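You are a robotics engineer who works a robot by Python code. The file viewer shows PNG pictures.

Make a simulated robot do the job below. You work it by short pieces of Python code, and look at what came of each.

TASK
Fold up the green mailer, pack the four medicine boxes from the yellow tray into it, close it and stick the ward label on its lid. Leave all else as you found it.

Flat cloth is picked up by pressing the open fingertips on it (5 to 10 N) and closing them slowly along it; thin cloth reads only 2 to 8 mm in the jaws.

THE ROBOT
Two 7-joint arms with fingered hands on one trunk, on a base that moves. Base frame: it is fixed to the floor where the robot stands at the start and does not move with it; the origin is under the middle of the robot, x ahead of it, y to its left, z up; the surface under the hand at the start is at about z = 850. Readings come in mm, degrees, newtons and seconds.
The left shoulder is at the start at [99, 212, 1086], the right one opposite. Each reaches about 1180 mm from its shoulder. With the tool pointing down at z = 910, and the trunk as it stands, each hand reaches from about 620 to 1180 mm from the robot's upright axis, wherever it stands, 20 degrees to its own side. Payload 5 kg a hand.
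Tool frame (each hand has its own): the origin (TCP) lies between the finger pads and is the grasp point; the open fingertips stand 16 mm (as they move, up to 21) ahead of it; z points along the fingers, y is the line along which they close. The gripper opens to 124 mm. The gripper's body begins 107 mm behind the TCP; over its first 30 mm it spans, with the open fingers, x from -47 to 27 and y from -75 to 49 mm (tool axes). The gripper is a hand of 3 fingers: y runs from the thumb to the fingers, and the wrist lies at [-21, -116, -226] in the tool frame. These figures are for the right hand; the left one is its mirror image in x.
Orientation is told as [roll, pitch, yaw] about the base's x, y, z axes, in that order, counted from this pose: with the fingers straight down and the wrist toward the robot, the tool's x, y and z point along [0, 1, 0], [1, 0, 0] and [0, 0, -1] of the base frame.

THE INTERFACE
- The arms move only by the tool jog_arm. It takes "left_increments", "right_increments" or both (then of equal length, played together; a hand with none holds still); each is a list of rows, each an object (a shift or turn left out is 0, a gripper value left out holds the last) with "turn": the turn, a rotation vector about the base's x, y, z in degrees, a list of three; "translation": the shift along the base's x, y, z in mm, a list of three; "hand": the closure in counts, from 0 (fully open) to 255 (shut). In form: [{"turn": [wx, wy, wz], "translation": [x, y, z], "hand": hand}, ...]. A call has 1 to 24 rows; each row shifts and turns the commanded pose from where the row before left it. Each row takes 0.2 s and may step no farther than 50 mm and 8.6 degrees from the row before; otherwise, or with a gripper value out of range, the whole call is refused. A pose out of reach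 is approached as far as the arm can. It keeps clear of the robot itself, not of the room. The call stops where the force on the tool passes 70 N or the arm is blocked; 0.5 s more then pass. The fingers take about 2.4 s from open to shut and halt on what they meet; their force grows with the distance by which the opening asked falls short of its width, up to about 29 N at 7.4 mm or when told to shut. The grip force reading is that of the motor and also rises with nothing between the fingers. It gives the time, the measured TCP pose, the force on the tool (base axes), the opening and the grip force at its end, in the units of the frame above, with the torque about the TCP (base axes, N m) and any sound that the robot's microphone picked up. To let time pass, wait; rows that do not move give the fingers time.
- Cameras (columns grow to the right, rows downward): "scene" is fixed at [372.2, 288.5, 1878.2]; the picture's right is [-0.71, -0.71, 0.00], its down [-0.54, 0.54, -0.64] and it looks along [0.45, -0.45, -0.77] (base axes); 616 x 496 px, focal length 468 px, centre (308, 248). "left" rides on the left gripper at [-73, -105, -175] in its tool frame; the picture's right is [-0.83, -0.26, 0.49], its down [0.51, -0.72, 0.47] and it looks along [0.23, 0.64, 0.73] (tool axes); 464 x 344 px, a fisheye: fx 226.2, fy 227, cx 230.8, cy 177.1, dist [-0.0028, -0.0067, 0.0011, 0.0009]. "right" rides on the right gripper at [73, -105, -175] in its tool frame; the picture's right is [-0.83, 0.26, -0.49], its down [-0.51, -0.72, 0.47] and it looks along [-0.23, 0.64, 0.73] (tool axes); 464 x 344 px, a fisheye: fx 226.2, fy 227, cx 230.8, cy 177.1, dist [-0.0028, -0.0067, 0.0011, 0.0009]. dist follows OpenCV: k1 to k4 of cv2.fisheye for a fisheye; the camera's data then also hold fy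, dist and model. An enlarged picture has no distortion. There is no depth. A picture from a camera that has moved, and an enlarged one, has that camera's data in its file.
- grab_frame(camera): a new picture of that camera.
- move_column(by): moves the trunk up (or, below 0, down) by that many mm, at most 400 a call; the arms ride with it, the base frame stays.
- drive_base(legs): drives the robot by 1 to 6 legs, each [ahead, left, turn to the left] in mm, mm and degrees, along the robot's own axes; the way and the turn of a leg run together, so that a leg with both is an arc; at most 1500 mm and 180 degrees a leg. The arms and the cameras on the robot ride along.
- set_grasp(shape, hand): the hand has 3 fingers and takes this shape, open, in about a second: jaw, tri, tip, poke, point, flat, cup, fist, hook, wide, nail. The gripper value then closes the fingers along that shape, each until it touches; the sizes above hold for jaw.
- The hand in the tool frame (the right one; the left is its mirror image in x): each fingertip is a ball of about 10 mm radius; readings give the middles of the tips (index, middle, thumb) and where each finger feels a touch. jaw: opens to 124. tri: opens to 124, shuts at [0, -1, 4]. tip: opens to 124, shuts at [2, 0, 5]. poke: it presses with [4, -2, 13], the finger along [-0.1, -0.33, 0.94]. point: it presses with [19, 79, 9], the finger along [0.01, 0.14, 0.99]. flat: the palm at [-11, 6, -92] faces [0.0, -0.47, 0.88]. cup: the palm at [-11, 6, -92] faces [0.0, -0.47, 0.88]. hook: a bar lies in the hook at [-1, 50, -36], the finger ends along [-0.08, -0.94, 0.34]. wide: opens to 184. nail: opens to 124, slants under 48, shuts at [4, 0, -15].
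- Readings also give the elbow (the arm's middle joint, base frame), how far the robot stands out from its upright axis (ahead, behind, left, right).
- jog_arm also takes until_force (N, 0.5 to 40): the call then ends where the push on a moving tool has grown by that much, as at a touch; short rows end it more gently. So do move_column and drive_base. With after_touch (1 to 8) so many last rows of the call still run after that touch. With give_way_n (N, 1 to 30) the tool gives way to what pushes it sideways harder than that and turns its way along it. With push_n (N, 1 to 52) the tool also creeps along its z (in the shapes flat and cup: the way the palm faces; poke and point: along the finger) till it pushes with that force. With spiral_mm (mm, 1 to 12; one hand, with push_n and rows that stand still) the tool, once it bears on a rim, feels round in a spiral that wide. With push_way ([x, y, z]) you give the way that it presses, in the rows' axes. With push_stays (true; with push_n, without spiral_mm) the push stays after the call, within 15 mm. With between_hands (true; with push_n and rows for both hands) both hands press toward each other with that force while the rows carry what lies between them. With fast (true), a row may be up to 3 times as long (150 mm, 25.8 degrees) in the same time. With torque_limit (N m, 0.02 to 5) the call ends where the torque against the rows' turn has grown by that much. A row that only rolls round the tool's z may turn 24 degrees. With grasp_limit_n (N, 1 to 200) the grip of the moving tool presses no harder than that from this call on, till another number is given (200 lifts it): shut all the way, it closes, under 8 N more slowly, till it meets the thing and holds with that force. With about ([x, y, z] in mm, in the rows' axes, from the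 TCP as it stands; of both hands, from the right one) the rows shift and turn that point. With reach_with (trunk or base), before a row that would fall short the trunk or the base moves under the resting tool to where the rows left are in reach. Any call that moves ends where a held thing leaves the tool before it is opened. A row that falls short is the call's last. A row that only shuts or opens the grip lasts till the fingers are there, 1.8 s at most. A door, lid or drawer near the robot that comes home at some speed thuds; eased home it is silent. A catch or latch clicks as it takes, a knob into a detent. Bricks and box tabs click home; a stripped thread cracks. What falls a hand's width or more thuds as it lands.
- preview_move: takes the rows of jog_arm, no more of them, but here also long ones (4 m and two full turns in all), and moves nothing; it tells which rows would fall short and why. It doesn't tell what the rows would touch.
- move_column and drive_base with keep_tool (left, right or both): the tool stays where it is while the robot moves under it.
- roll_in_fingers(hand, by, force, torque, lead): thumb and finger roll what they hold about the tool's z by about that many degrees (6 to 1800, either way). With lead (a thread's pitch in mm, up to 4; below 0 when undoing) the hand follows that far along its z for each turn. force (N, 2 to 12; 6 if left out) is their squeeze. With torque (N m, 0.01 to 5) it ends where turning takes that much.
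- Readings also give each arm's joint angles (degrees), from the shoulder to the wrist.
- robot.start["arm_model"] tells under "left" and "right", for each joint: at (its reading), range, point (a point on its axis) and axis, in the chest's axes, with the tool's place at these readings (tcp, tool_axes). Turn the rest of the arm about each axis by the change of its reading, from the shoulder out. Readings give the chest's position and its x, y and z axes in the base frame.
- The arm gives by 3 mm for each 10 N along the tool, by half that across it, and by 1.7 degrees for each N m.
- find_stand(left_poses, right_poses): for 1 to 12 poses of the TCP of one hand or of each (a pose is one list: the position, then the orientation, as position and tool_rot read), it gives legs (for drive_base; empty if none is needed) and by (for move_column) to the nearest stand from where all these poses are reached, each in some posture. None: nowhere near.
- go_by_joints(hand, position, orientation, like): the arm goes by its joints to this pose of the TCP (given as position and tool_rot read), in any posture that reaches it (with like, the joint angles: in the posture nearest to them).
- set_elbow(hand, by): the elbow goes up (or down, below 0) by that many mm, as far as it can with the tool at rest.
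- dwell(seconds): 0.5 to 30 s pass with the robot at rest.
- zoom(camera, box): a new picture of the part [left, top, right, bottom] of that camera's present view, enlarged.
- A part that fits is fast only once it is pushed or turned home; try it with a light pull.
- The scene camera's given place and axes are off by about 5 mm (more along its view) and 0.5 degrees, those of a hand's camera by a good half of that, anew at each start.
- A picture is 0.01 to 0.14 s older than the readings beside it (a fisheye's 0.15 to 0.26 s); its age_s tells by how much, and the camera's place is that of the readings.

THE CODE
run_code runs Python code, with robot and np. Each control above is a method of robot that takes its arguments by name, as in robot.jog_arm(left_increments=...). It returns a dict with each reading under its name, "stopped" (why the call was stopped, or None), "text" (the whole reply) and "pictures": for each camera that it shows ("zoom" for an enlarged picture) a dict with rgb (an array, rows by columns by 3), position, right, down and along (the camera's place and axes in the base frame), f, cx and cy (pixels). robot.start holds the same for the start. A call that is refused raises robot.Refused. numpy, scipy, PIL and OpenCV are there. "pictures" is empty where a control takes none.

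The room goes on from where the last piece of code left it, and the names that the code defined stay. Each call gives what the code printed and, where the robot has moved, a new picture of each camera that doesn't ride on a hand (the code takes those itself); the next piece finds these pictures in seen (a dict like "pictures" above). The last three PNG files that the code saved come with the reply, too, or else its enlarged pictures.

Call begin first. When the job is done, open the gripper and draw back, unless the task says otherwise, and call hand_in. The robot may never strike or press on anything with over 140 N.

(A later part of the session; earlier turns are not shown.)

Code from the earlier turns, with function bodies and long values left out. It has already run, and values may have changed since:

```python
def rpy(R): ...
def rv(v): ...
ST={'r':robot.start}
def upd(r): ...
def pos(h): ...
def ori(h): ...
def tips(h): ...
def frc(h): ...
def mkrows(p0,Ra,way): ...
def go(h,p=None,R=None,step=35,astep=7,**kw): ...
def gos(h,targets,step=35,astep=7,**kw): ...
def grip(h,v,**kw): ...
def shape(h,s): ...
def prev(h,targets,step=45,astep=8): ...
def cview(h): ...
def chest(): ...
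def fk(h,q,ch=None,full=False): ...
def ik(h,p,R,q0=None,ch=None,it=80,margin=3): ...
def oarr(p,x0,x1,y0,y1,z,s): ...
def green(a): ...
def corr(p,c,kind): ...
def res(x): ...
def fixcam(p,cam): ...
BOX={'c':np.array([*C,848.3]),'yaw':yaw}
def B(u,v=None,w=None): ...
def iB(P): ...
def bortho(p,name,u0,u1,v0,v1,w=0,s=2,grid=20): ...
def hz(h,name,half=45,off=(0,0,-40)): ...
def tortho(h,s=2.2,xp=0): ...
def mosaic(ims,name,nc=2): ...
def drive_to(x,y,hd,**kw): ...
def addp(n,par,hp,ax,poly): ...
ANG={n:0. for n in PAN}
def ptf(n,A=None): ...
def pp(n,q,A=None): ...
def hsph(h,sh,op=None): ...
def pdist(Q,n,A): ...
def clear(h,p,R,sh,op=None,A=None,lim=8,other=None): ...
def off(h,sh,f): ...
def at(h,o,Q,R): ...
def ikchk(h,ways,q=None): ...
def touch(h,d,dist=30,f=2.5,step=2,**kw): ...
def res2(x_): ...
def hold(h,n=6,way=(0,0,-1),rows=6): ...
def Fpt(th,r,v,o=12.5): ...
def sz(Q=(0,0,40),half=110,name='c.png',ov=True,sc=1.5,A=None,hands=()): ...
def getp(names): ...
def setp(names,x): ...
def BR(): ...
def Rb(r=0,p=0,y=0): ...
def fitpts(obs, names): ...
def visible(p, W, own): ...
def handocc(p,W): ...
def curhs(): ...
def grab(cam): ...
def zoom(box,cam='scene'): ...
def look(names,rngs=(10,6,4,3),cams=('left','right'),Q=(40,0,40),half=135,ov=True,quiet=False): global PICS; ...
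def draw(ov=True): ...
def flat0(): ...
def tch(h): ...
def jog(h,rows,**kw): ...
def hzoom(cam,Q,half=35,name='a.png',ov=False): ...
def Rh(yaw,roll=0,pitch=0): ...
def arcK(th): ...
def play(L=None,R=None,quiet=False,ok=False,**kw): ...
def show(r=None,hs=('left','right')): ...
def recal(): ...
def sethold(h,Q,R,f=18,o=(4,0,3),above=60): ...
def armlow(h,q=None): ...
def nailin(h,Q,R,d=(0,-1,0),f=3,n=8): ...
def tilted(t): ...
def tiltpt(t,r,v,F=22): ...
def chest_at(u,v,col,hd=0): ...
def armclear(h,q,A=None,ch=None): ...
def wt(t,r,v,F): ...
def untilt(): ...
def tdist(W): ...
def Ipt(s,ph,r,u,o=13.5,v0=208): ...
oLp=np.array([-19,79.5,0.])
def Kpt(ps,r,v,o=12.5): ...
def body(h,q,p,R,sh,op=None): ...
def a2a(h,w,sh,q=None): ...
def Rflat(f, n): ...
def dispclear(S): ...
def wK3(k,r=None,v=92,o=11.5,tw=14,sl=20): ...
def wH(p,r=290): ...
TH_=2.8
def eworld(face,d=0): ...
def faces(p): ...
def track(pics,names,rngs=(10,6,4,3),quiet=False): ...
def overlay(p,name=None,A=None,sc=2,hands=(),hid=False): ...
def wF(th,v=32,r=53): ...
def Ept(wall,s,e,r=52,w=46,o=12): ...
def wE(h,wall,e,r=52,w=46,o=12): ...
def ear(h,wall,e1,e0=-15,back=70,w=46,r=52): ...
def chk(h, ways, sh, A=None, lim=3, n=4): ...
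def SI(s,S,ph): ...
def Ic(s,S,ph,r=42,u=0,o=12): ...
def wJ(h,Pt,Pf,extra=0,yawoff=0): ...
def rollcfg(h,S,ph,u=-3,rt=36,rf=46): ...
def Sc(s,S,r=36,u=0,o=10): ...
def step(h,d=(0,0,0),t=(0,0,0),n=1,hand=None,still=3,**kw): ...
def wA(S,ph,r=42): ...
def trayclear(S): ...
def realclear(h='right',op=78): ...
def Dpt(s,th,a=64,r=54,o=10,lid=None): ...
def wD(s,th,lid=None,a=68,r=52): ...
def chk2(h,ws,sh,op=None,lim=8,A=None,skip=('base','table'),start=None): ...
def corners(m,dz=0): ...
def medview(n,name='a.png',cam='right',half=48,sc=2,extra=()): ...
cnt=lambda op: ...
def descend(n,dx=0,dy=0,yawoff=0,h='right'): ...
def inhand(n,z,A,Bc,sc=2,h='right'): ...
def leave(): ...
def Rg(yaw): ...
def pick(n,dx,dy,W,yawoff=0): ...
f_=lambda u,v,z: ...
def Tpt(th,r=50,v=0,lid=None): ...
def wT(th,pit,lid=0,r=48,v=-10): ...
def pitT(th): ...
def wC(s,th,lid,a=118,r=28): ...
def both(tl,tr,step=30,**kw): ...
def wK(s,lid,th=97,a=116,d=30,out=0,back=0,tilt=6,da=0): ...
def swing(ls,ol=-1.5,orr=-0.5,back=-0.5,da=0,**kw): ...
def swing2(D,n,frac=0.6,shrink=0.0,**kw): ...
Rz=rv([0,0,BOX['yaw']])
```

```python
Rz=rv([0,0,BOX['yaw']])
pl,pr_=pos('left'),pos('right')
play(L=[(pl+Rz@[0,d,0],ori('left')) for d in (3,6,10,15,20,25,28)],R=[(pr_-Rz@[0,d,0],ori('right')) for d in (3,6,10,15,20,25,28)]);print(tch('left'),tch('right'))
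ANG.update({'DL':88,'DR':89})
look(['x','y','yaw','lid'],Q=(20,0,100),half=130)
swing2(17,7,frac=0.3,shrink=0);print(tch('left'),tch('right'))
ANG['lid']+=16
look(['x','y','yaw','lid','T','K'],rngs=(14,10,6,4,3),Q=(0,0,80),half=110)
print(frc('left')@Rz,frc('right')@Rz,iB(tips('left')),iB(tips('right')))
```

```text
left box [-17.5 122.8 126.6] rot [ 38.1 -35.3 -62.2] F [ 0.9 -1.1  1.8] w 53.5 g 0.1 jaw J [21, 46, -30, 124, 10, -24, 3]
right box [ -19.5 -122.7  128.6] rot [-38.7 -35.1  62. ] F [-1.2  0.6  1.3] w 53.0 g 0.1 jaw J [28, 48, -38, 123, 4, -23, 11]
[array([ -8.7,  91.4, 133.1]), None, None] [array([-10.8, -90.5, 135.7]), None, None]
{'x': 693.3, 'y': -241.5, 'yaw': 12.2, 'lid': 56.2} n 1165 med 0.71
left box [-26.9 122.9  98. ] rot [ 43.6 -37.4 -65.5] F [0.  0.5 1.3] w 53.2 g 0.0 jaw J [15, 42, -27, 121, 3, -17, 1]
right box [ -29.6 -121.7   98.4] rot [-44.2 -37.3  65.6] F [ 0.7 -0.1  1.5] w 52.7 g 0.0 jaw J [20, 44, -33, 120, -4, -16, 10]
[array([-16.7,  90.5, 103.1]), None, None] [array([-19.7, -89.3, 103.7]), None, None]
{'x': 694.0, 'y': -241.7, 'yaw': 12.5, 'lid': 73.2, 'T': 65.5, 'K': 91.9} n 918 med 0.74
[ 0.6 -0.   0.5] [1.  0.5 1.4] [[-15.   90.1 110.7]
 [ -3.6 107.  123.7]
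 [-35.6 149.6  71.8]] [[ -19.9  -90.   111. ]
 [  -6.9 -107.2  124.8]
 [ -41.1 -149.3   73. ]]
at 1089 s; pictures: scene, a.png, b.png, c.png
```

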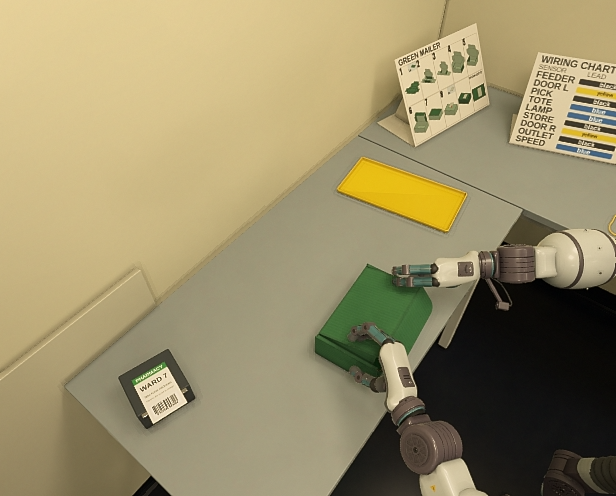

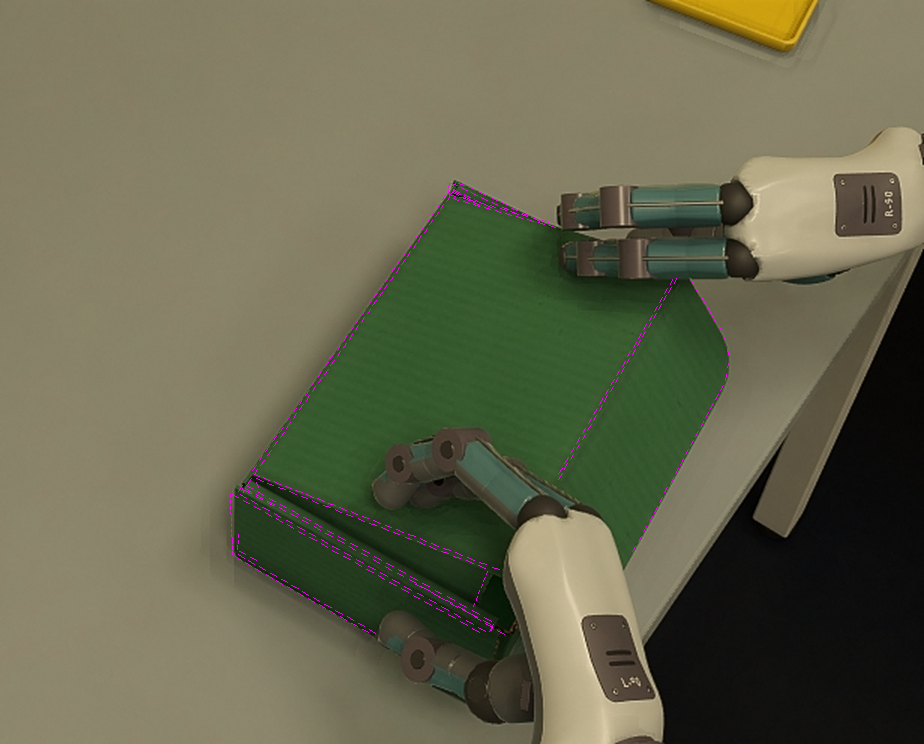

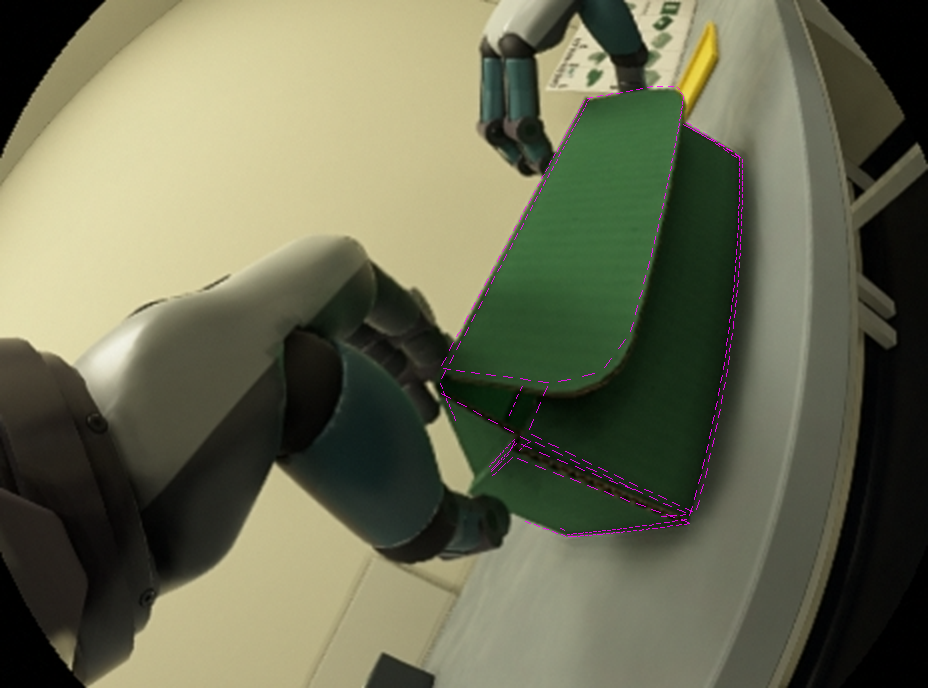

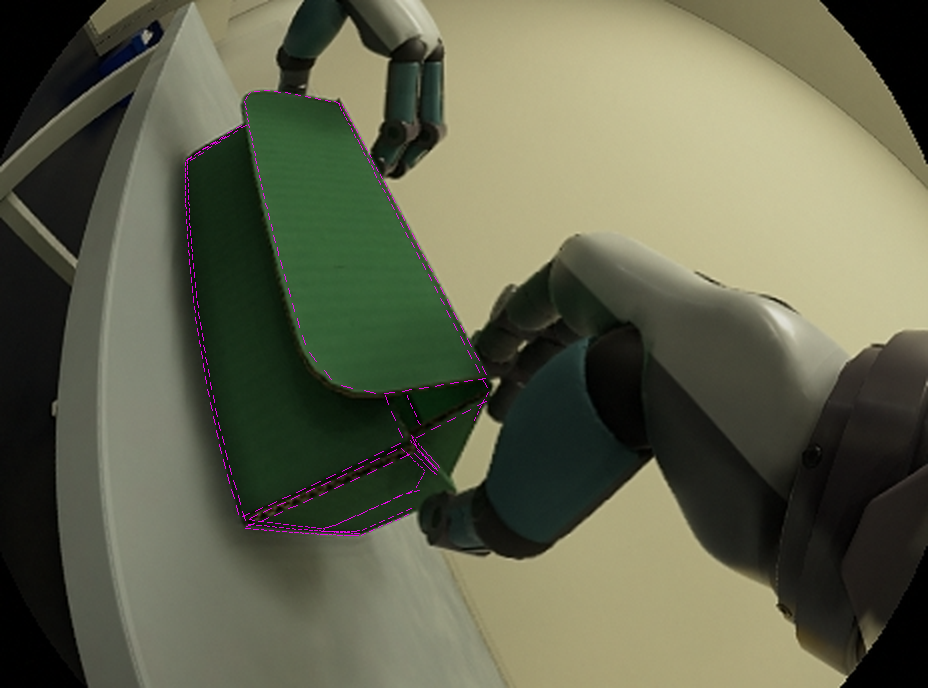

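```python
swing2(-14,7,frac=0.3);print(tch('left'),tch('right'))
swing2(-12,6,frac=0.5);print(tch('left'),tch('right'))
ANG['lid']=52
look(['x','y','yaw','lid','T','K'],rngs=(20,14,10,6,4,3),Q=(0,0,80),half=110)
```

```text
left box [-21.1 122.8 122.4] rot [ 39.1 -35.8 -63.1] F [ 0.  -0.8 -0.2] w 53.3 g 0.1 jaw J [20, 45, -29, 123, 8, -23, 3]
right box [ -23.3 -120.8  122.7] rot [-39.7 -35.6  62.5] F [0.2 0.3 0.2] w 52.6 g 0.1 jaw J [26, 47, -37, 122, 2, -22, 11]
None None
left box [ -8.4 122.6 139.1] rot [ 32.5 -32.5 -59.2] F [-0.5 -0.6  0.5] w 53.3 g 0.1 jaw J [27, 48, -33, 124, 17, -30, 4]
right box [ -11.5 -121.   141.7] rot [-33.1 -32.4  58.6] F [-0.2  0.2  0.9] w 52.6 g 0.1 jaw J [36, 51, -43, 123, 11, -29, 14]
None None
{'x': 693.3, 'y': -242.0, 'yaw': 12.2, 'lid': 62.0, 'T': 65.5, 'K': 91.8} n 1052 med 0.73
at 1093 s; pictures: scene, a.png, b.png, c.png
```

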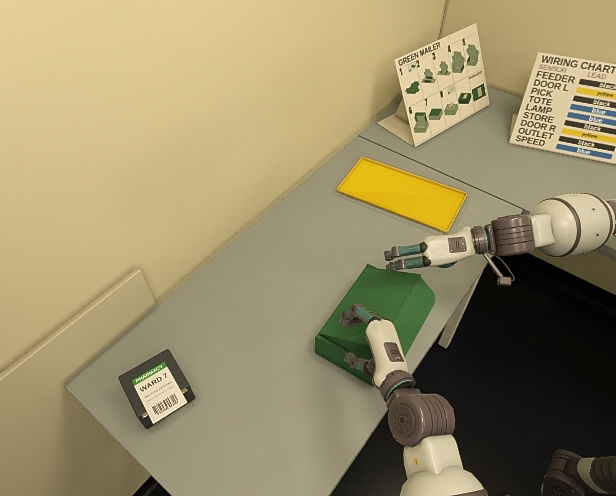

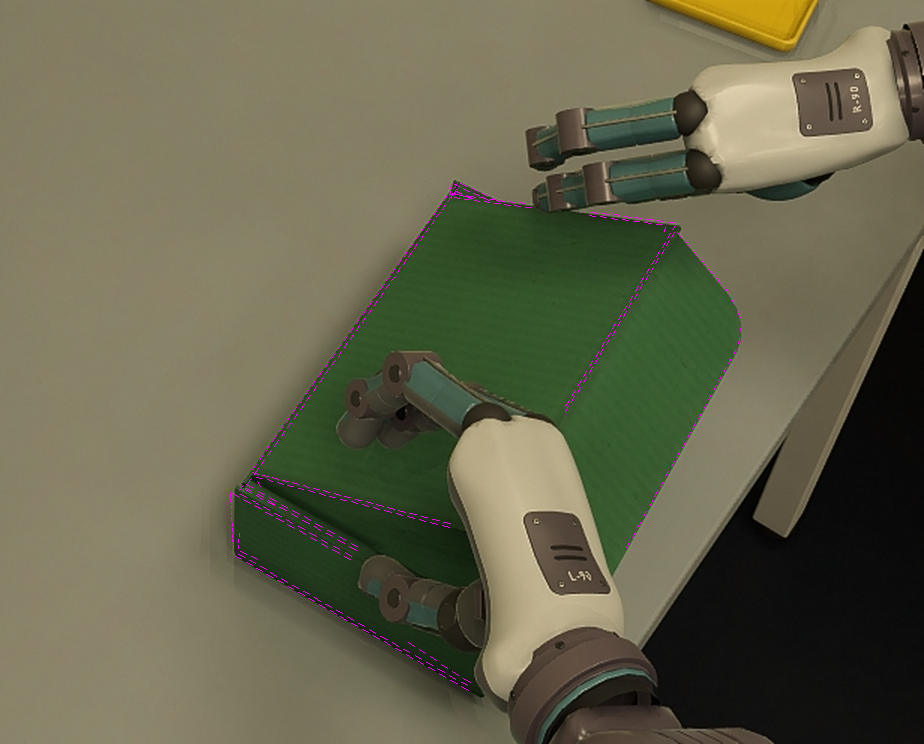

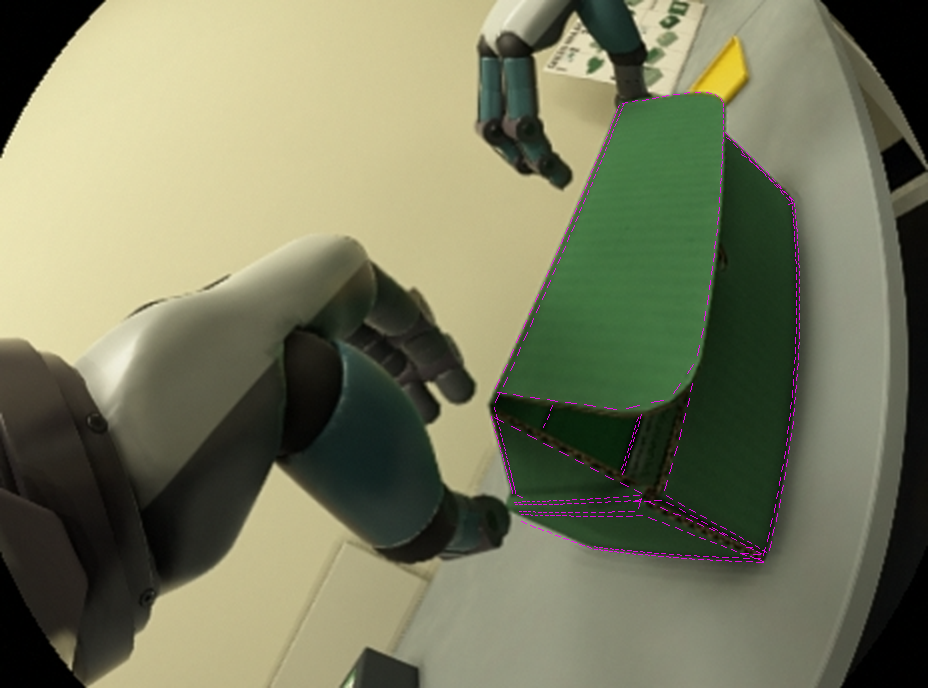

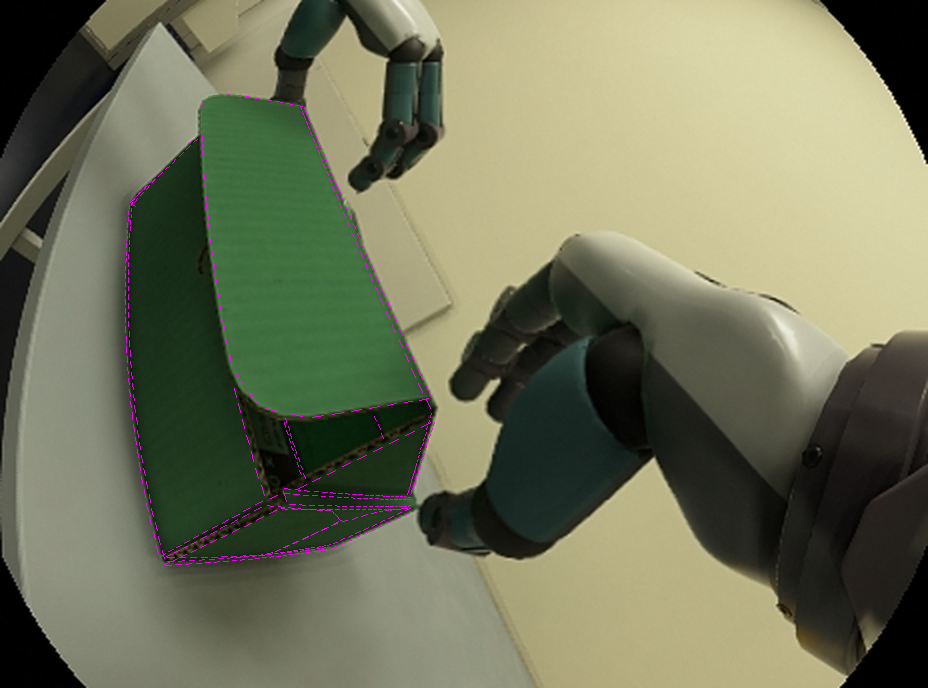

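```python
Rz=rv([0,0,BOX['yaw']])
both([(pos('left')+Rz@[10,45,45],ori('left')),(B(40,230,190),Rb(0,-15,-70))],[(pos('right')+Rz@[0,-45,45],ori('right')),(B(-50,-150,200),Rb(0,-10,25))],quiet=True)
shape('left','point')
ANG.update({'DL':87.5,'DR':89})
look(['x','y','yaw','lid','T','K','F'],Q=(0,0,80),half=110)
def wTk(l,th,r=40,gap=5,sep=73,v=0,yaw=0):
    A={'lid':l-(ANG['K']-90),'T':th};Pt=pp('T',(311+r,v,-TH_-10.5),A)
    tI=np.array([8.8,36,4.6]);tM=np.array([-16.2,36,5.2]);tT=np.array([0,-37.1,3.0])
    Rl_,tl=ptf('lid',A);best=None
    for pit in np.arange(-70,20,0.25):
        R=rv([0,0,yaw])@rv([0,pit,0])@np.array([[0,1,0],[1,0,0],[0,0,-1.]])
        zz=max((Rl_.T@(Pt+R@(t-tT)-tl))[2] for t in(tI,tM));e=abs(zz+TH_+10+gap)
        if best is None or e<best[0]: best=(e,R,pit)
    R=best[1];return (B(Pt-R@tT),rv([0,0,BOX['yaw']])@R)
q=None
for l,th in [(64,58),(64,66),(64,80),(58,92),(58,102),(64,102),(70,102)]:
    w=wTk(l,th);q,e1,e2=ik('right',w[0],w[1],q);A={'lid':l-(ANG['K']-90),'T':max(th,66)}
    print(l,th,iB(w[0]).round(),np.round(rpy(Rz.T@w[1])),np.round(q).astype(int),round(e1,1),clear('right',w[0],w[1],'jaw',52,A=A,lim=8),pp('T',(383,0,-2.8),A).round())
prev('right',[wTk(*a) for a in [(64,58),(64,80),(58,102),(70,102)]])
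for R,nm in [(rv([0,0,BOX['yaw']])@rv([0,t,0])@rv([0,0,-BOX['yaw']])@Rb(0,-15,y),(t,y)) for t in(8,14) for y in(-75,-85)]:
    w=at('left',oLp,(91,15,60),R);q,e1,e2=ik('left',w[0],w[1]);print(nm,np.round(q),round(e1,1),clear('left',w[0],w[1],'point',lim=10),dispclear(body('left',q,w[0],w[1],'point')))
```

```text
left box [ 41.  231.2 191.3] rot [ -0.1 -15.3 -69.7] F [ 0.5 -0.4 -0.3] w 0.0 g 0.0 point J [63, 57, -48, 96, 106, -58, -47]
[[-19.6, 81.1, -1.7], [12.7, -9.1, -63.8], [-24.2, 40.1, -33.5]]
{'x': 692.4, 'y': -241.9, 'yaw': 12.5, 'lid': 63.5, 'T': 64.0, 'K': 90.5, 'F': 85.3} n 1062 med 0.47
64 58 [-64.  -0. 144.] [  0. -13.   0.] [ 70  34 -77 126  14 -93  79] 0.0 {'lid:ixT': 6.5, 'lid:mdT': 6.5, 'T:thT': 6.3} [-116.    0.   98.]
64 66 [-63.   0. 141.] [  0. -17.   0.] [ 66  34 -75 127   7 -92  77] 0.0 {'lid:ixT': 6.4, 'lid:mdT': 6.4, 'T:thT': 0.9} [-116.    0.   98.]
64 80 [-60.  -0. 135.] [  0. -23.   0.] [ 54  31 -67 127  -6 -90  69] 0.0 {'lid:ixT': 6.4, 'lid:mdT': 6.4, 'T:thT': 0.8} [-103.    0.   86.]
58 92 [-49.  -0. 145.] [ -0. -21.   0.] [ 50  28 -59 126  -4 -90  62] 0.0 {'lid:ixT': 6.4, 'lid:mdT': 6.5, 'T:thT': 0.7} [-89.   0.  96.]
58 102 [-43.  -0. 141.] [ -0. -22.   0.] [ 43  25 -52 126  -9 -88  55] 0.0 {'lid:ixT': 6.4, 'lid:mdT': 6.5, 'T:thT': 0.6} [-78.   0.  91.]
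64 102 [-50.   0. 128.] [  0. -28.   0.] [ 32  20 -46 126 -21 -79  49] 0.0 {'lid:ixT': 6.4, 'lid:mdT': 6.5, 'T:thT': 0.6} [-78.   0.  74.]
70 102 [-54.  -0. 114.] [ -0. -34.   0.] [ 25  18 -43 125 -30 -70  48] 0.0 {'F:thT': 4.7, 'lid:ixT': 6.4, 'lid:mdT': 6.5, 'T:thT': 0.6} [-77.   0.  58.]
every row is in reach
right fingertips at the last pose, as now bent (base frame): [[669.0, -239.0, 984.0], [674.0, -263.0, 984.0], [611.0, -261.0, 945.0]]
(8, -75) [ 59.  34. -48.  76.  95. -64. -52.] 0.0 {'K:th2': -1.5, 'K:th3': -3.0, 'K:thT': -3.9, 'K:ix2': 3.6, 'K:ix3': 2.8, 'K:ixT': 2.2, 'lid:th1': 3.4, 'lid:th2': -6.6, 'lid:th3': -6.6, 'lid:thT': -5.4, 'lid:ix2': 3.8, 'lid:ix3': 3.8, 'lid:ixT': 9.5, 'DL:th1': 3.8, 'DL:th2': 3.7} 164
(8, -85) [ 63.  29. -47.  66. 100. -73. -64.] 0.0 {'K:th1': 9.7, 'K:th2': -2.7, 'K:th3': -2.7, 'K:thT': -1.9, 'K:ix2': 4.7, 'K:ix3': 3.4, 'K:ixT': 2.2, 'lid:th2': -2.9, 'lid:th3': -2.9, 'lid:thT': -2.0, 'lid:ix2': 4.9, 'lid:ix3': 4.9, 'lid:ixT': 9.4, 'DL:th2': 7.9, 'SL:th1': 9.0, 'PL:th1': 8.6, 'IL:th1': 9.2} 139
(14, -75) [ 61.  32. -48.  72.  97. -68. -49.] 0.0 {'K:th2': -0.7, 'K:th3': -1.7, 'K:thT': -2.6, 'K:ix2': 5.4, 'K:ix3': 3.8, 'K:ixT': 2.3, 'lid:th1': 7.5, 'lid:th2': -3.9, 'lid:th3': -3.9, 'lid:thT': -3.3, 'lid:ix2': 5.7, 'lid:ix3': 5.7, 'lid:ixT': 9.6, 'DL:th1': 7.9, 'DL:th2': 7.5} 154
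(14, -85) [ 65.  28. -48.  61. 102. -77. -63.] 0.0 {'K:th2': -0.7, 'K:th3': -0.7, 'K:thT': 0.1, 'K:ix2': 6.4, 'K:ix3': 4.3, 'K:ixT': 2.3, 'lid:th2': -0.8, 'lid:th3': -0.8, 'lid:thT': 0.1, 'lid:ix2': 6.8, 'lid:ix3': 6.5, 'lid:ixT': 9.5, 'DL:th2': 9.9} 129
at 1098 s; pictures: scene, a.png, b.png, c.png
```

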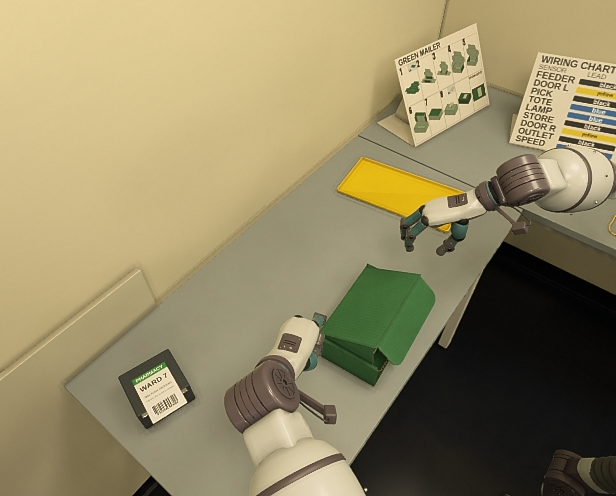

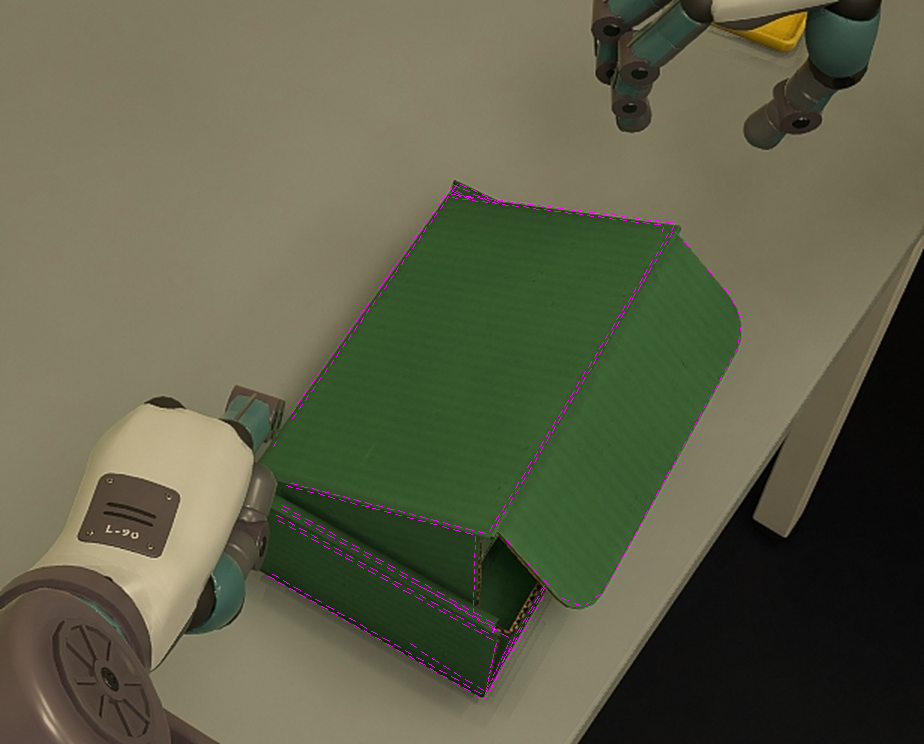

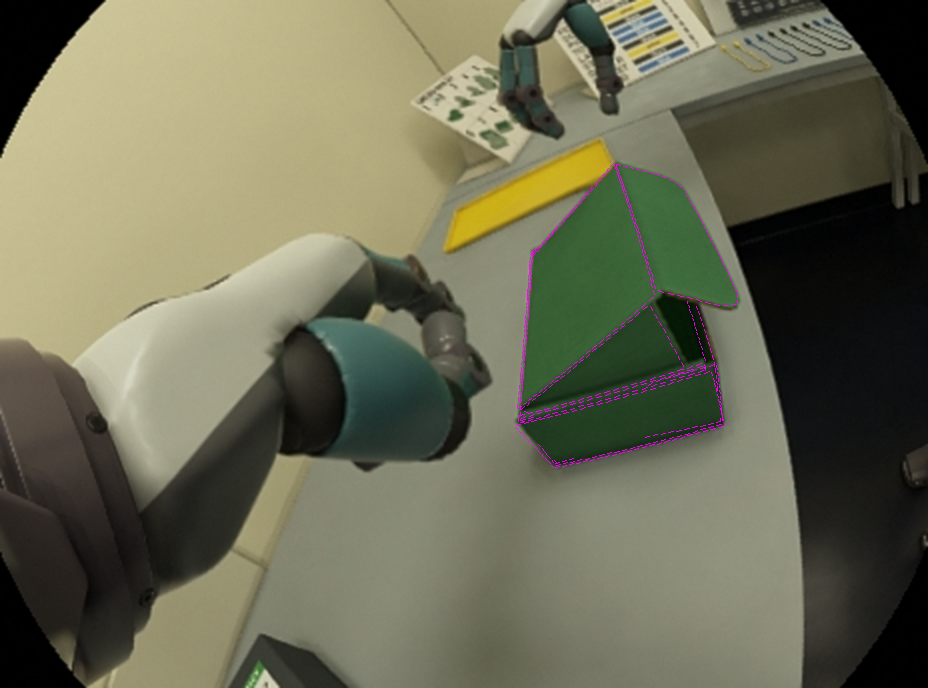

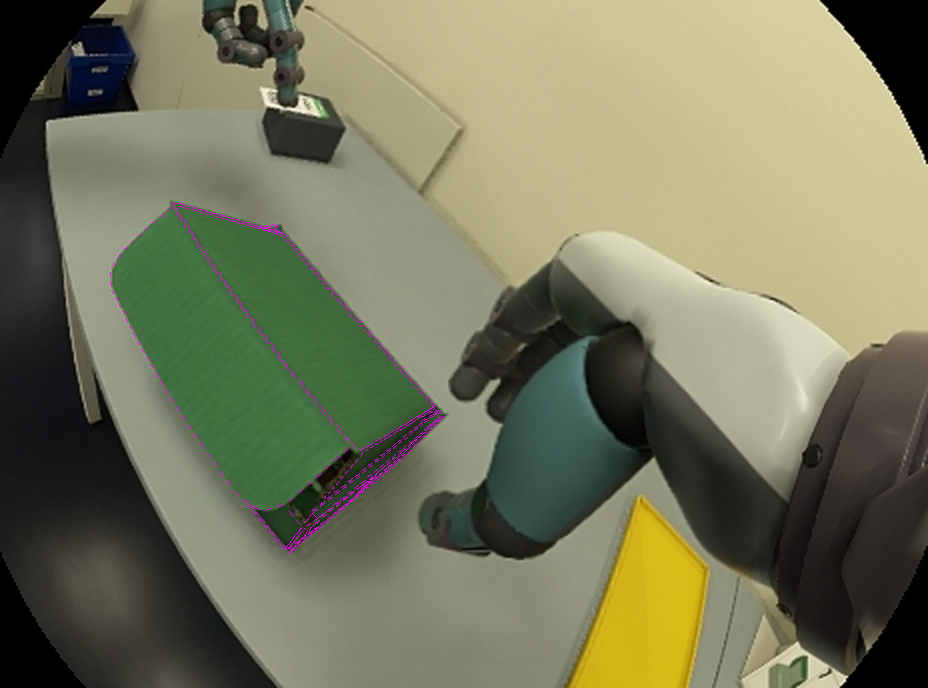

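```python
shape('left','jaw');r=upd(robot.dwell(seconds=0.5));print(r['left_fingertips'])
oI=np.array([-9,71,4.])
for t in (0,8):
  for y in(-68,-78):
    R=Rz@rv([0,t,0])@Rz.T@Rb(0,-5,y)
    w=at('left',oI,(92,15,58),R);q,e1,e2=ik('left',w[0],w[1]);w2=wTk(58,102)
    print(t,y,np.round(q),round(e1,1),clear('left',w[0],w[1],'jaw',124,lim=12,A={'lid':56},other=('right',w2[0],w2[1],'jaw',52)))
```

```text
left box [ 42.6 230.6 191.3] rot [ -0.2 -15.3 -70.2] F [0.4 0.4 0.5] w 112.6 g 0.0 jaw J [63, 57, -48, 96, 106, -58, -47]
[[-8.5, 71.6, 3.9], [15.5, 61.5, 6.4], [-1.5, -68.6, 4.3]]
[[-8.5, 71.6, 3.9], [16.3, 71.5, 5.3], [0.2, -72.2, 1.9]]
0 -68 [ 64.  39. -58.  88.  81. -56. -33.] 0.0 {'K:ix2': 1.3, 'K:ix3': 1.3, 'K:ixT': 3.0, 'lid:th1': 10.4, 'lid:ix2': 2.0, 'lid:ix3': 2.0, 'DL:th1': 10.0, 'SL:th2': 4.3, 'SL:th3': 7.2, 'SL:thT': 11.9, 'PL:th2': 4.8, 'PL:th3': 8.7, 'IL:th2': 9.9}
0 -78 [ 65.  36. -56.  81.  89. -62. -48.] 0.0 {'K:ix2': 1.9, 'K:ix3': 1.9, 'K:ixT': 3.0, 'lid:ix2': 2.5, 'lid:ix3': 2.5, 'SL:th2': 10.8, 'PL:th2': 11.3}
8 -68 [ 67.  37. -59.  83.  87. -62. -32.] 0.0 {'K:ix2': 3.5, 'K:ix3': 3.3, 'K:ixT': 3.0, 'lid:ix2': 4.1, 'lid:ix3': 4.1, 'SL:th2': 6.5, 'SL:th3': 6.9, 'SL:thT': 11.6, 'PL:th2': 6.7, 'PL:th3': 7.5, 'IL:th2': 11.5}
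8 -78 [ 68.  33. -57.  75.  93. -68. -47.] 0.0 {'K:ix2': 4.1, 'K:ix3': 3.5, 'K:ixT': 3.0, 'lid:ix2': 4.7, 'lid:ix3': 4.7, 'SL:th2': 11.3, 'PL:th2': 11.8}
at 1099 s; pictures: scene
```

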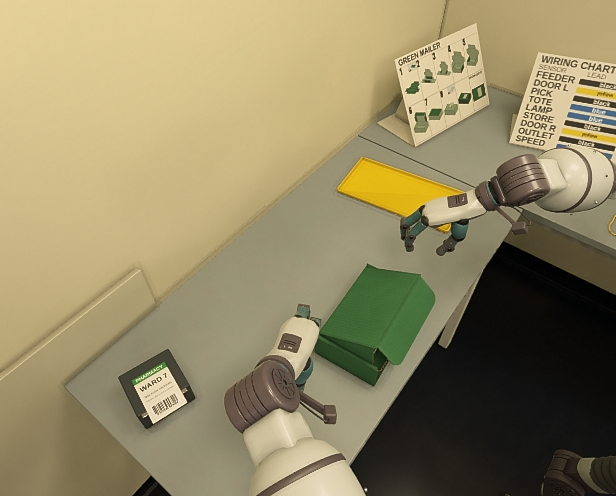

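```python
Rbk=Rz@rv([0,8,0])@Rz.T@Rb(0,-5,-78)
ws=[at('left',oI,(105,40,150),Rbk),at('left',oI,(103,14,58),Rbk),at('left',oI,(91.5,14,58),Rbk)]
c=chk2('left',ws,'jaw',124);print(c);assert min(c.values(),default=9)>1
gos('left',ws,step=25)
L0=ANG['lid']+ANG['K']-90;print(L0)
w=wTk(L0,56,v=10,gap=7)
ws=[(w[0]+Rz@[-10,0,45],w[1]),w]
c=chk2('right',ws,'jaw',52);print(c);assert min(c.values(),default=9)>1
gos('right',ws,step=25)
look(['x','y','yaw','lid','T'],Q=(0,0,80),half=110);print(ST['r']['right_fingertips'])
```

```text
{'K:ix2': 3.6, 'K:ix3': 3.0, 'K:ixT': 2.5, 'lid:ix2': 4.3, 'lid:ix3': 4.3}
left box [82.6 85.5 56.3] rot [ -8.   -3.3 -78. ] F [-0.5 -0.5  0.3] w 115.7 g 0.1 jaw J [69, 34, -60, 76, 95, -67, -47]
64.04677759558214
{'T:thT': 6.4}
right box [-65.4  10.6 148.3] rot [ -0.3 -13.9   0.2] F [ 0.5 -0.  -0.7] w 52.6 g 0.0 jaw J [51, 26, -57, 127, 2, -96, 60]
{'x': 692.6, 'y': -241.6, 'yaw': 12.4, 'lid': 62.9, 'T': 63.6} n 741 med 0.7
[[8.1, 35.7, 4.5], [-16.2, 36.1, 5.2], [0.1, -37.1, 2.7]]
at 1108 s; pictures: scene, a.png, b.png, c.png
```

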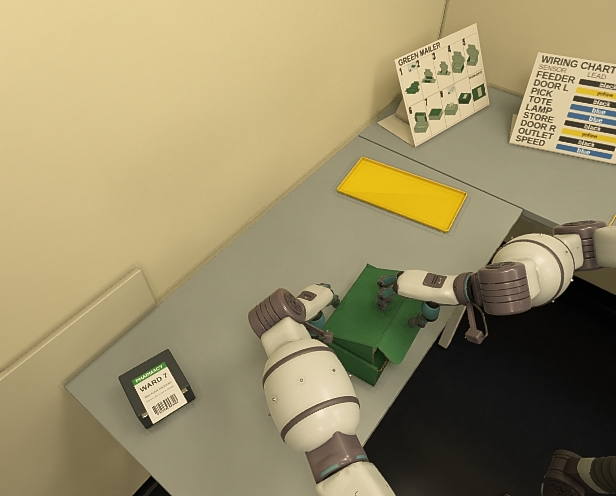

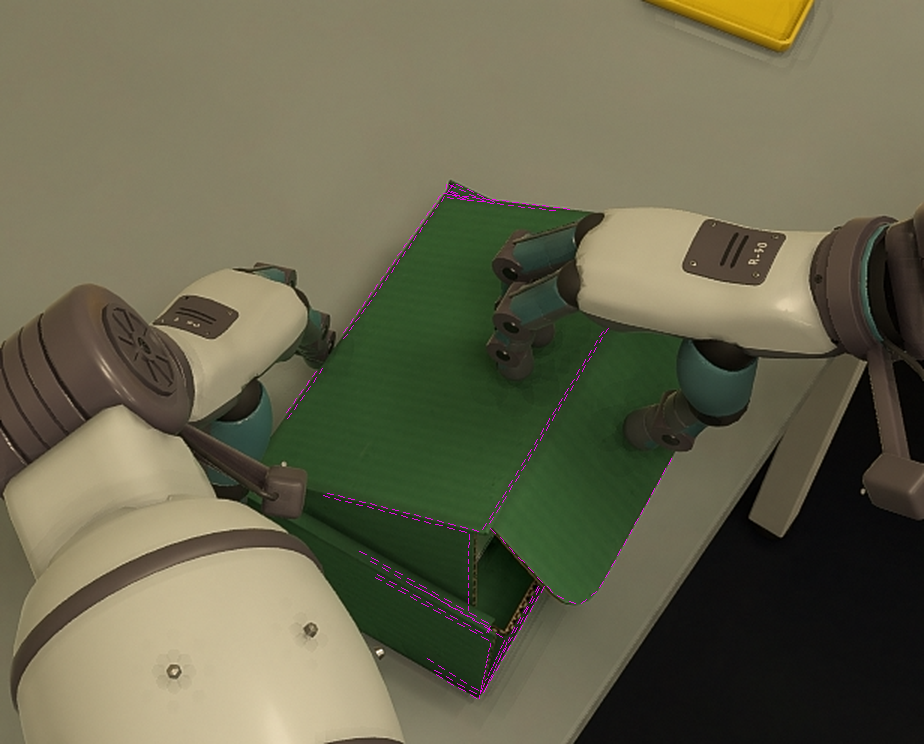

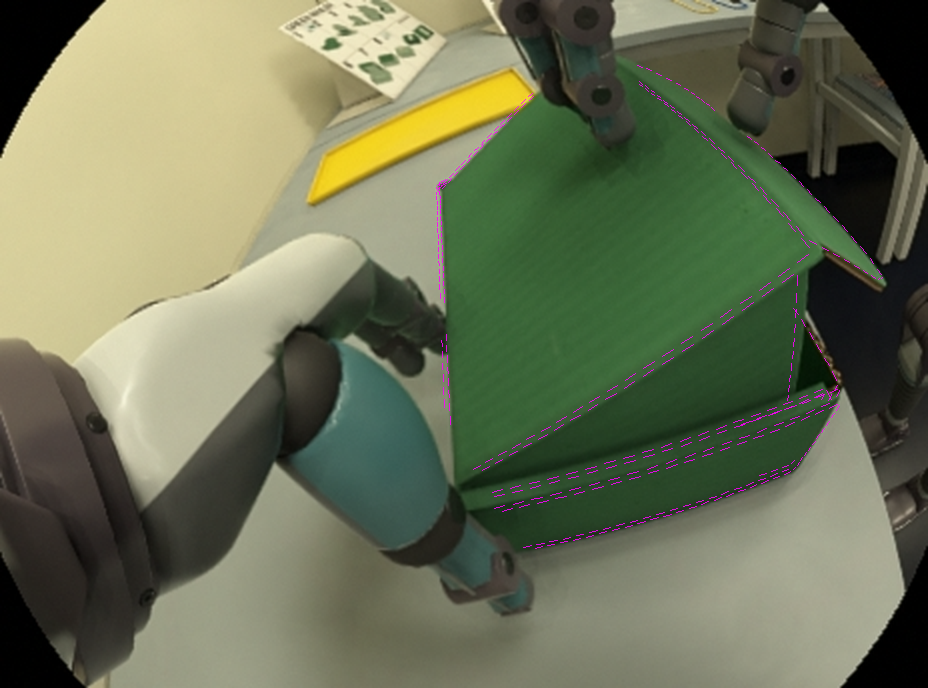

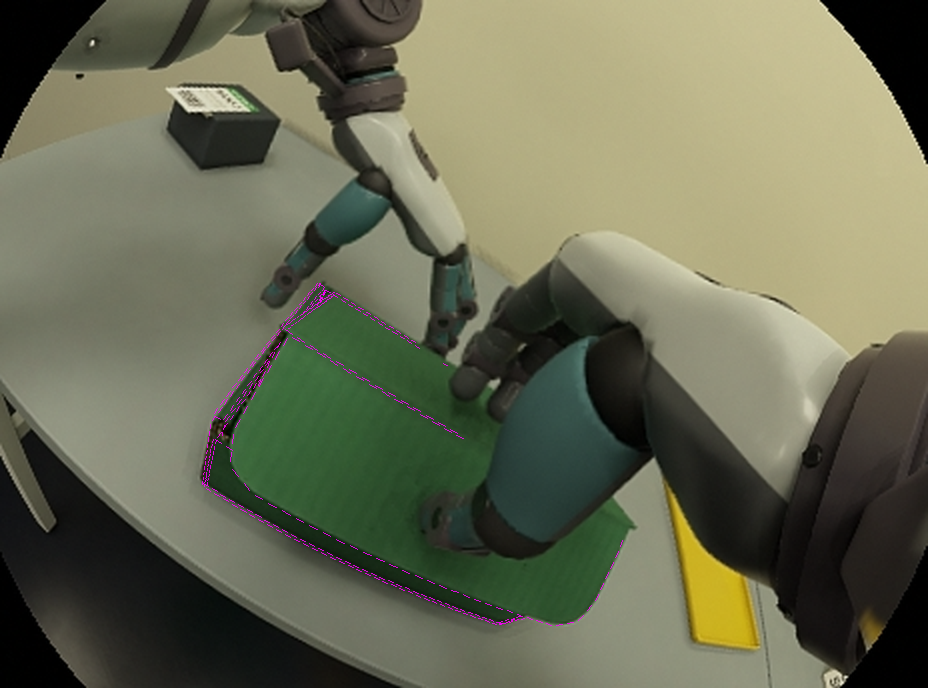

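```python
cf=[(63.5,62),(63.5,66),(63.5,70),(63.3,74),(62.5,78),(61,81),(59.5,84),(58,87),(57.5,90)]
play(R=[wTk(l,t,v=10,gap=7) for l,t in cf]);print(tch('right'),tch('left'))
ANG.update({'lid':58,'T':88})
look(['x','y','yaw','lid','T'],rngs=(14,10,6,4,3),Q=(-40,0,90),half=90);print(frc('left')@Rz,frc('right')@Rz,pp('T',(383,0,-2.8)),pp('F',(-157.5,0,0)))
```

```text
right box [-51.    9.4 148.6] rot [  0.2 -21.8  -0.4] F [-2.3  0.1  1.7] w 53.5 g 0.0 jaw J [50, 27, -60, 126, -6, -91, 63]
[None, None, array([-77.6,   9.5, 126.1])] [array([84.4, 18.6, 76.4]), None, None]
{'x': 695.3, 'y': -238.9, 'yaw': 13.8, 'lid': 59.7, 'T': 83.7} n 727 med 0.75
[ 2.8 -0.6  1. ] [-2.9  0.8  0.1] [-98.5   0.   95.1] [-84.5   0.   76.5]
at 1114 s; pictures: scene, a.png, b.png, c.png
```

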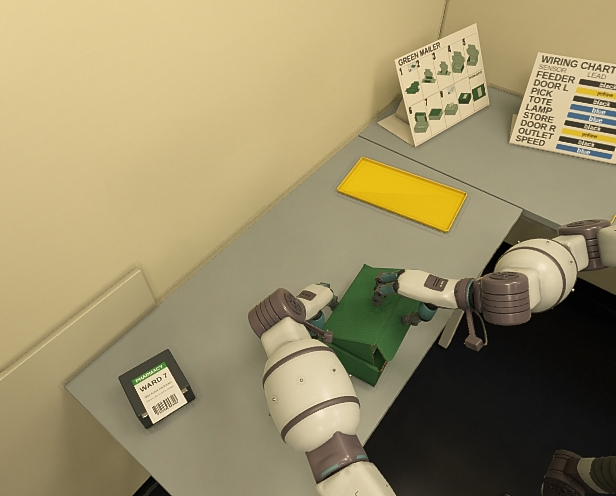

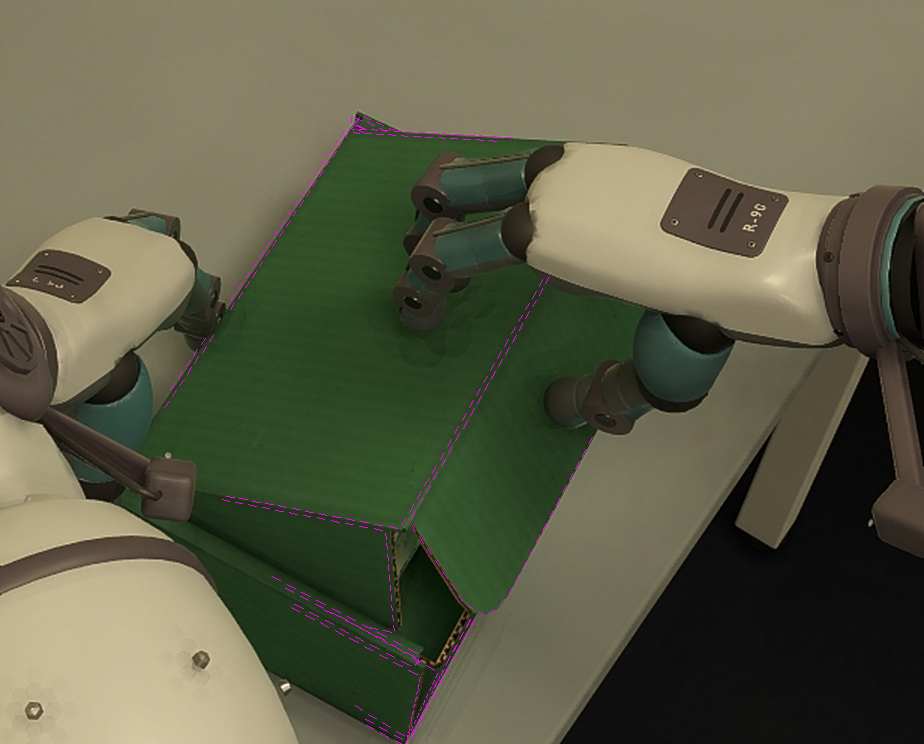

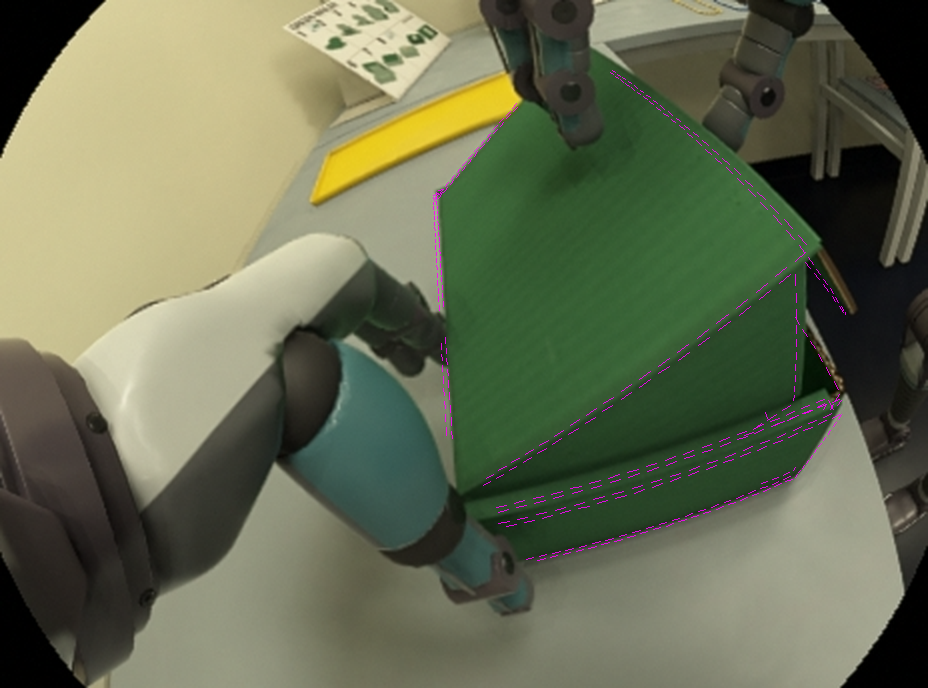

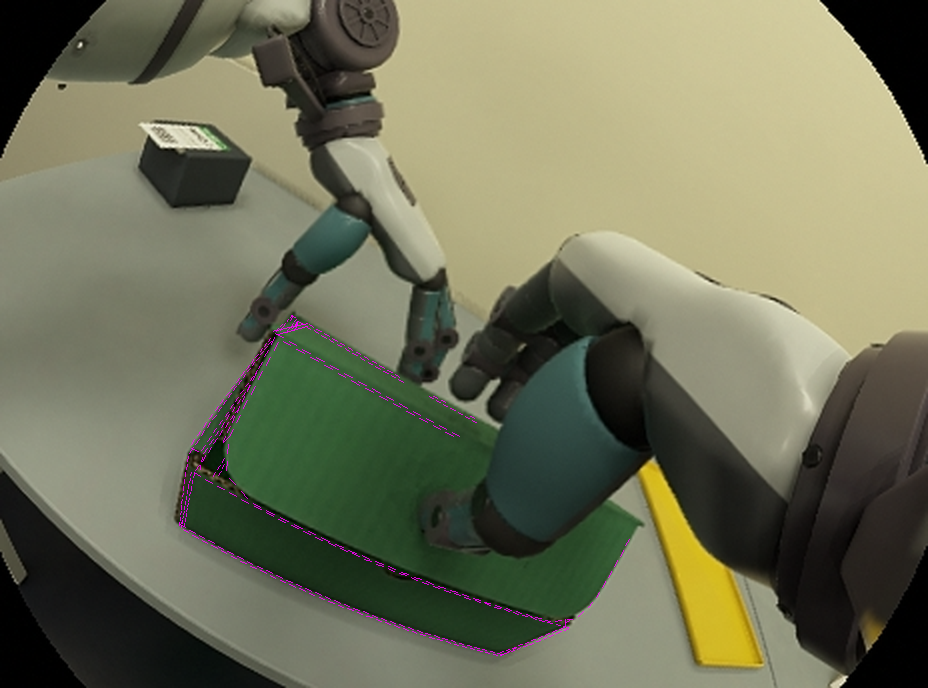

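```python
Rz=rv([0,0,BOX['yaw']]);vT=iB(tips('right')[2])[1];print(vT,iB(tips('right')[2]),pp('T',(351,vT,-13.3)))
cf=[(59.5,88),(59,92),(58.5,96),(58.3,100),(58.3,103),(58.3,105)]
play(R=[wTk(l,t,v=vT,gap=7,yaw=-1) for l,t in cf]);print(tch('right'),tch('left'))
ANG.update({'lid':59,'T':100})
look(['x','y','yaw','lid','T','F'],rngs=(14,10,6,4,3),Q=(-40,0,90),half=90);print(frc('left')@Rz,frc('right')@Rz,pp('T',(383,0,-2.8)),pp('F',(-157.5,0,0)))
```

```text
9.609370873559804 [-87.2   9.6 132.2] [-88.1   9.6 127.2]
right box [-44.5   9.4 141.4] rot [ -0.1 -25.4  -0.8] F [-4.9 -0.3  2.1] w 53.3 g 0.1 jaw J [49, 28, -61, 125, -10, -87, 63]
[None, None, array([-69.7,  10. , 120.1])] [array([78. , 22.4, 77.3]), None, None]
{'x': 695.6, 'y': -238.7, 'yaw': 14.0, 'lid': 61.4, 'T': 97.6, 'F': 87.0} n 753 med 0.66
[ 4.2 -0.4  1.2] [-4.9 -0.7  1.4] [-83.6   0.   81.7] [-82.2   0.   76.6]
at 1119 s; pictures: scene, a.png, b.png, c.png
```

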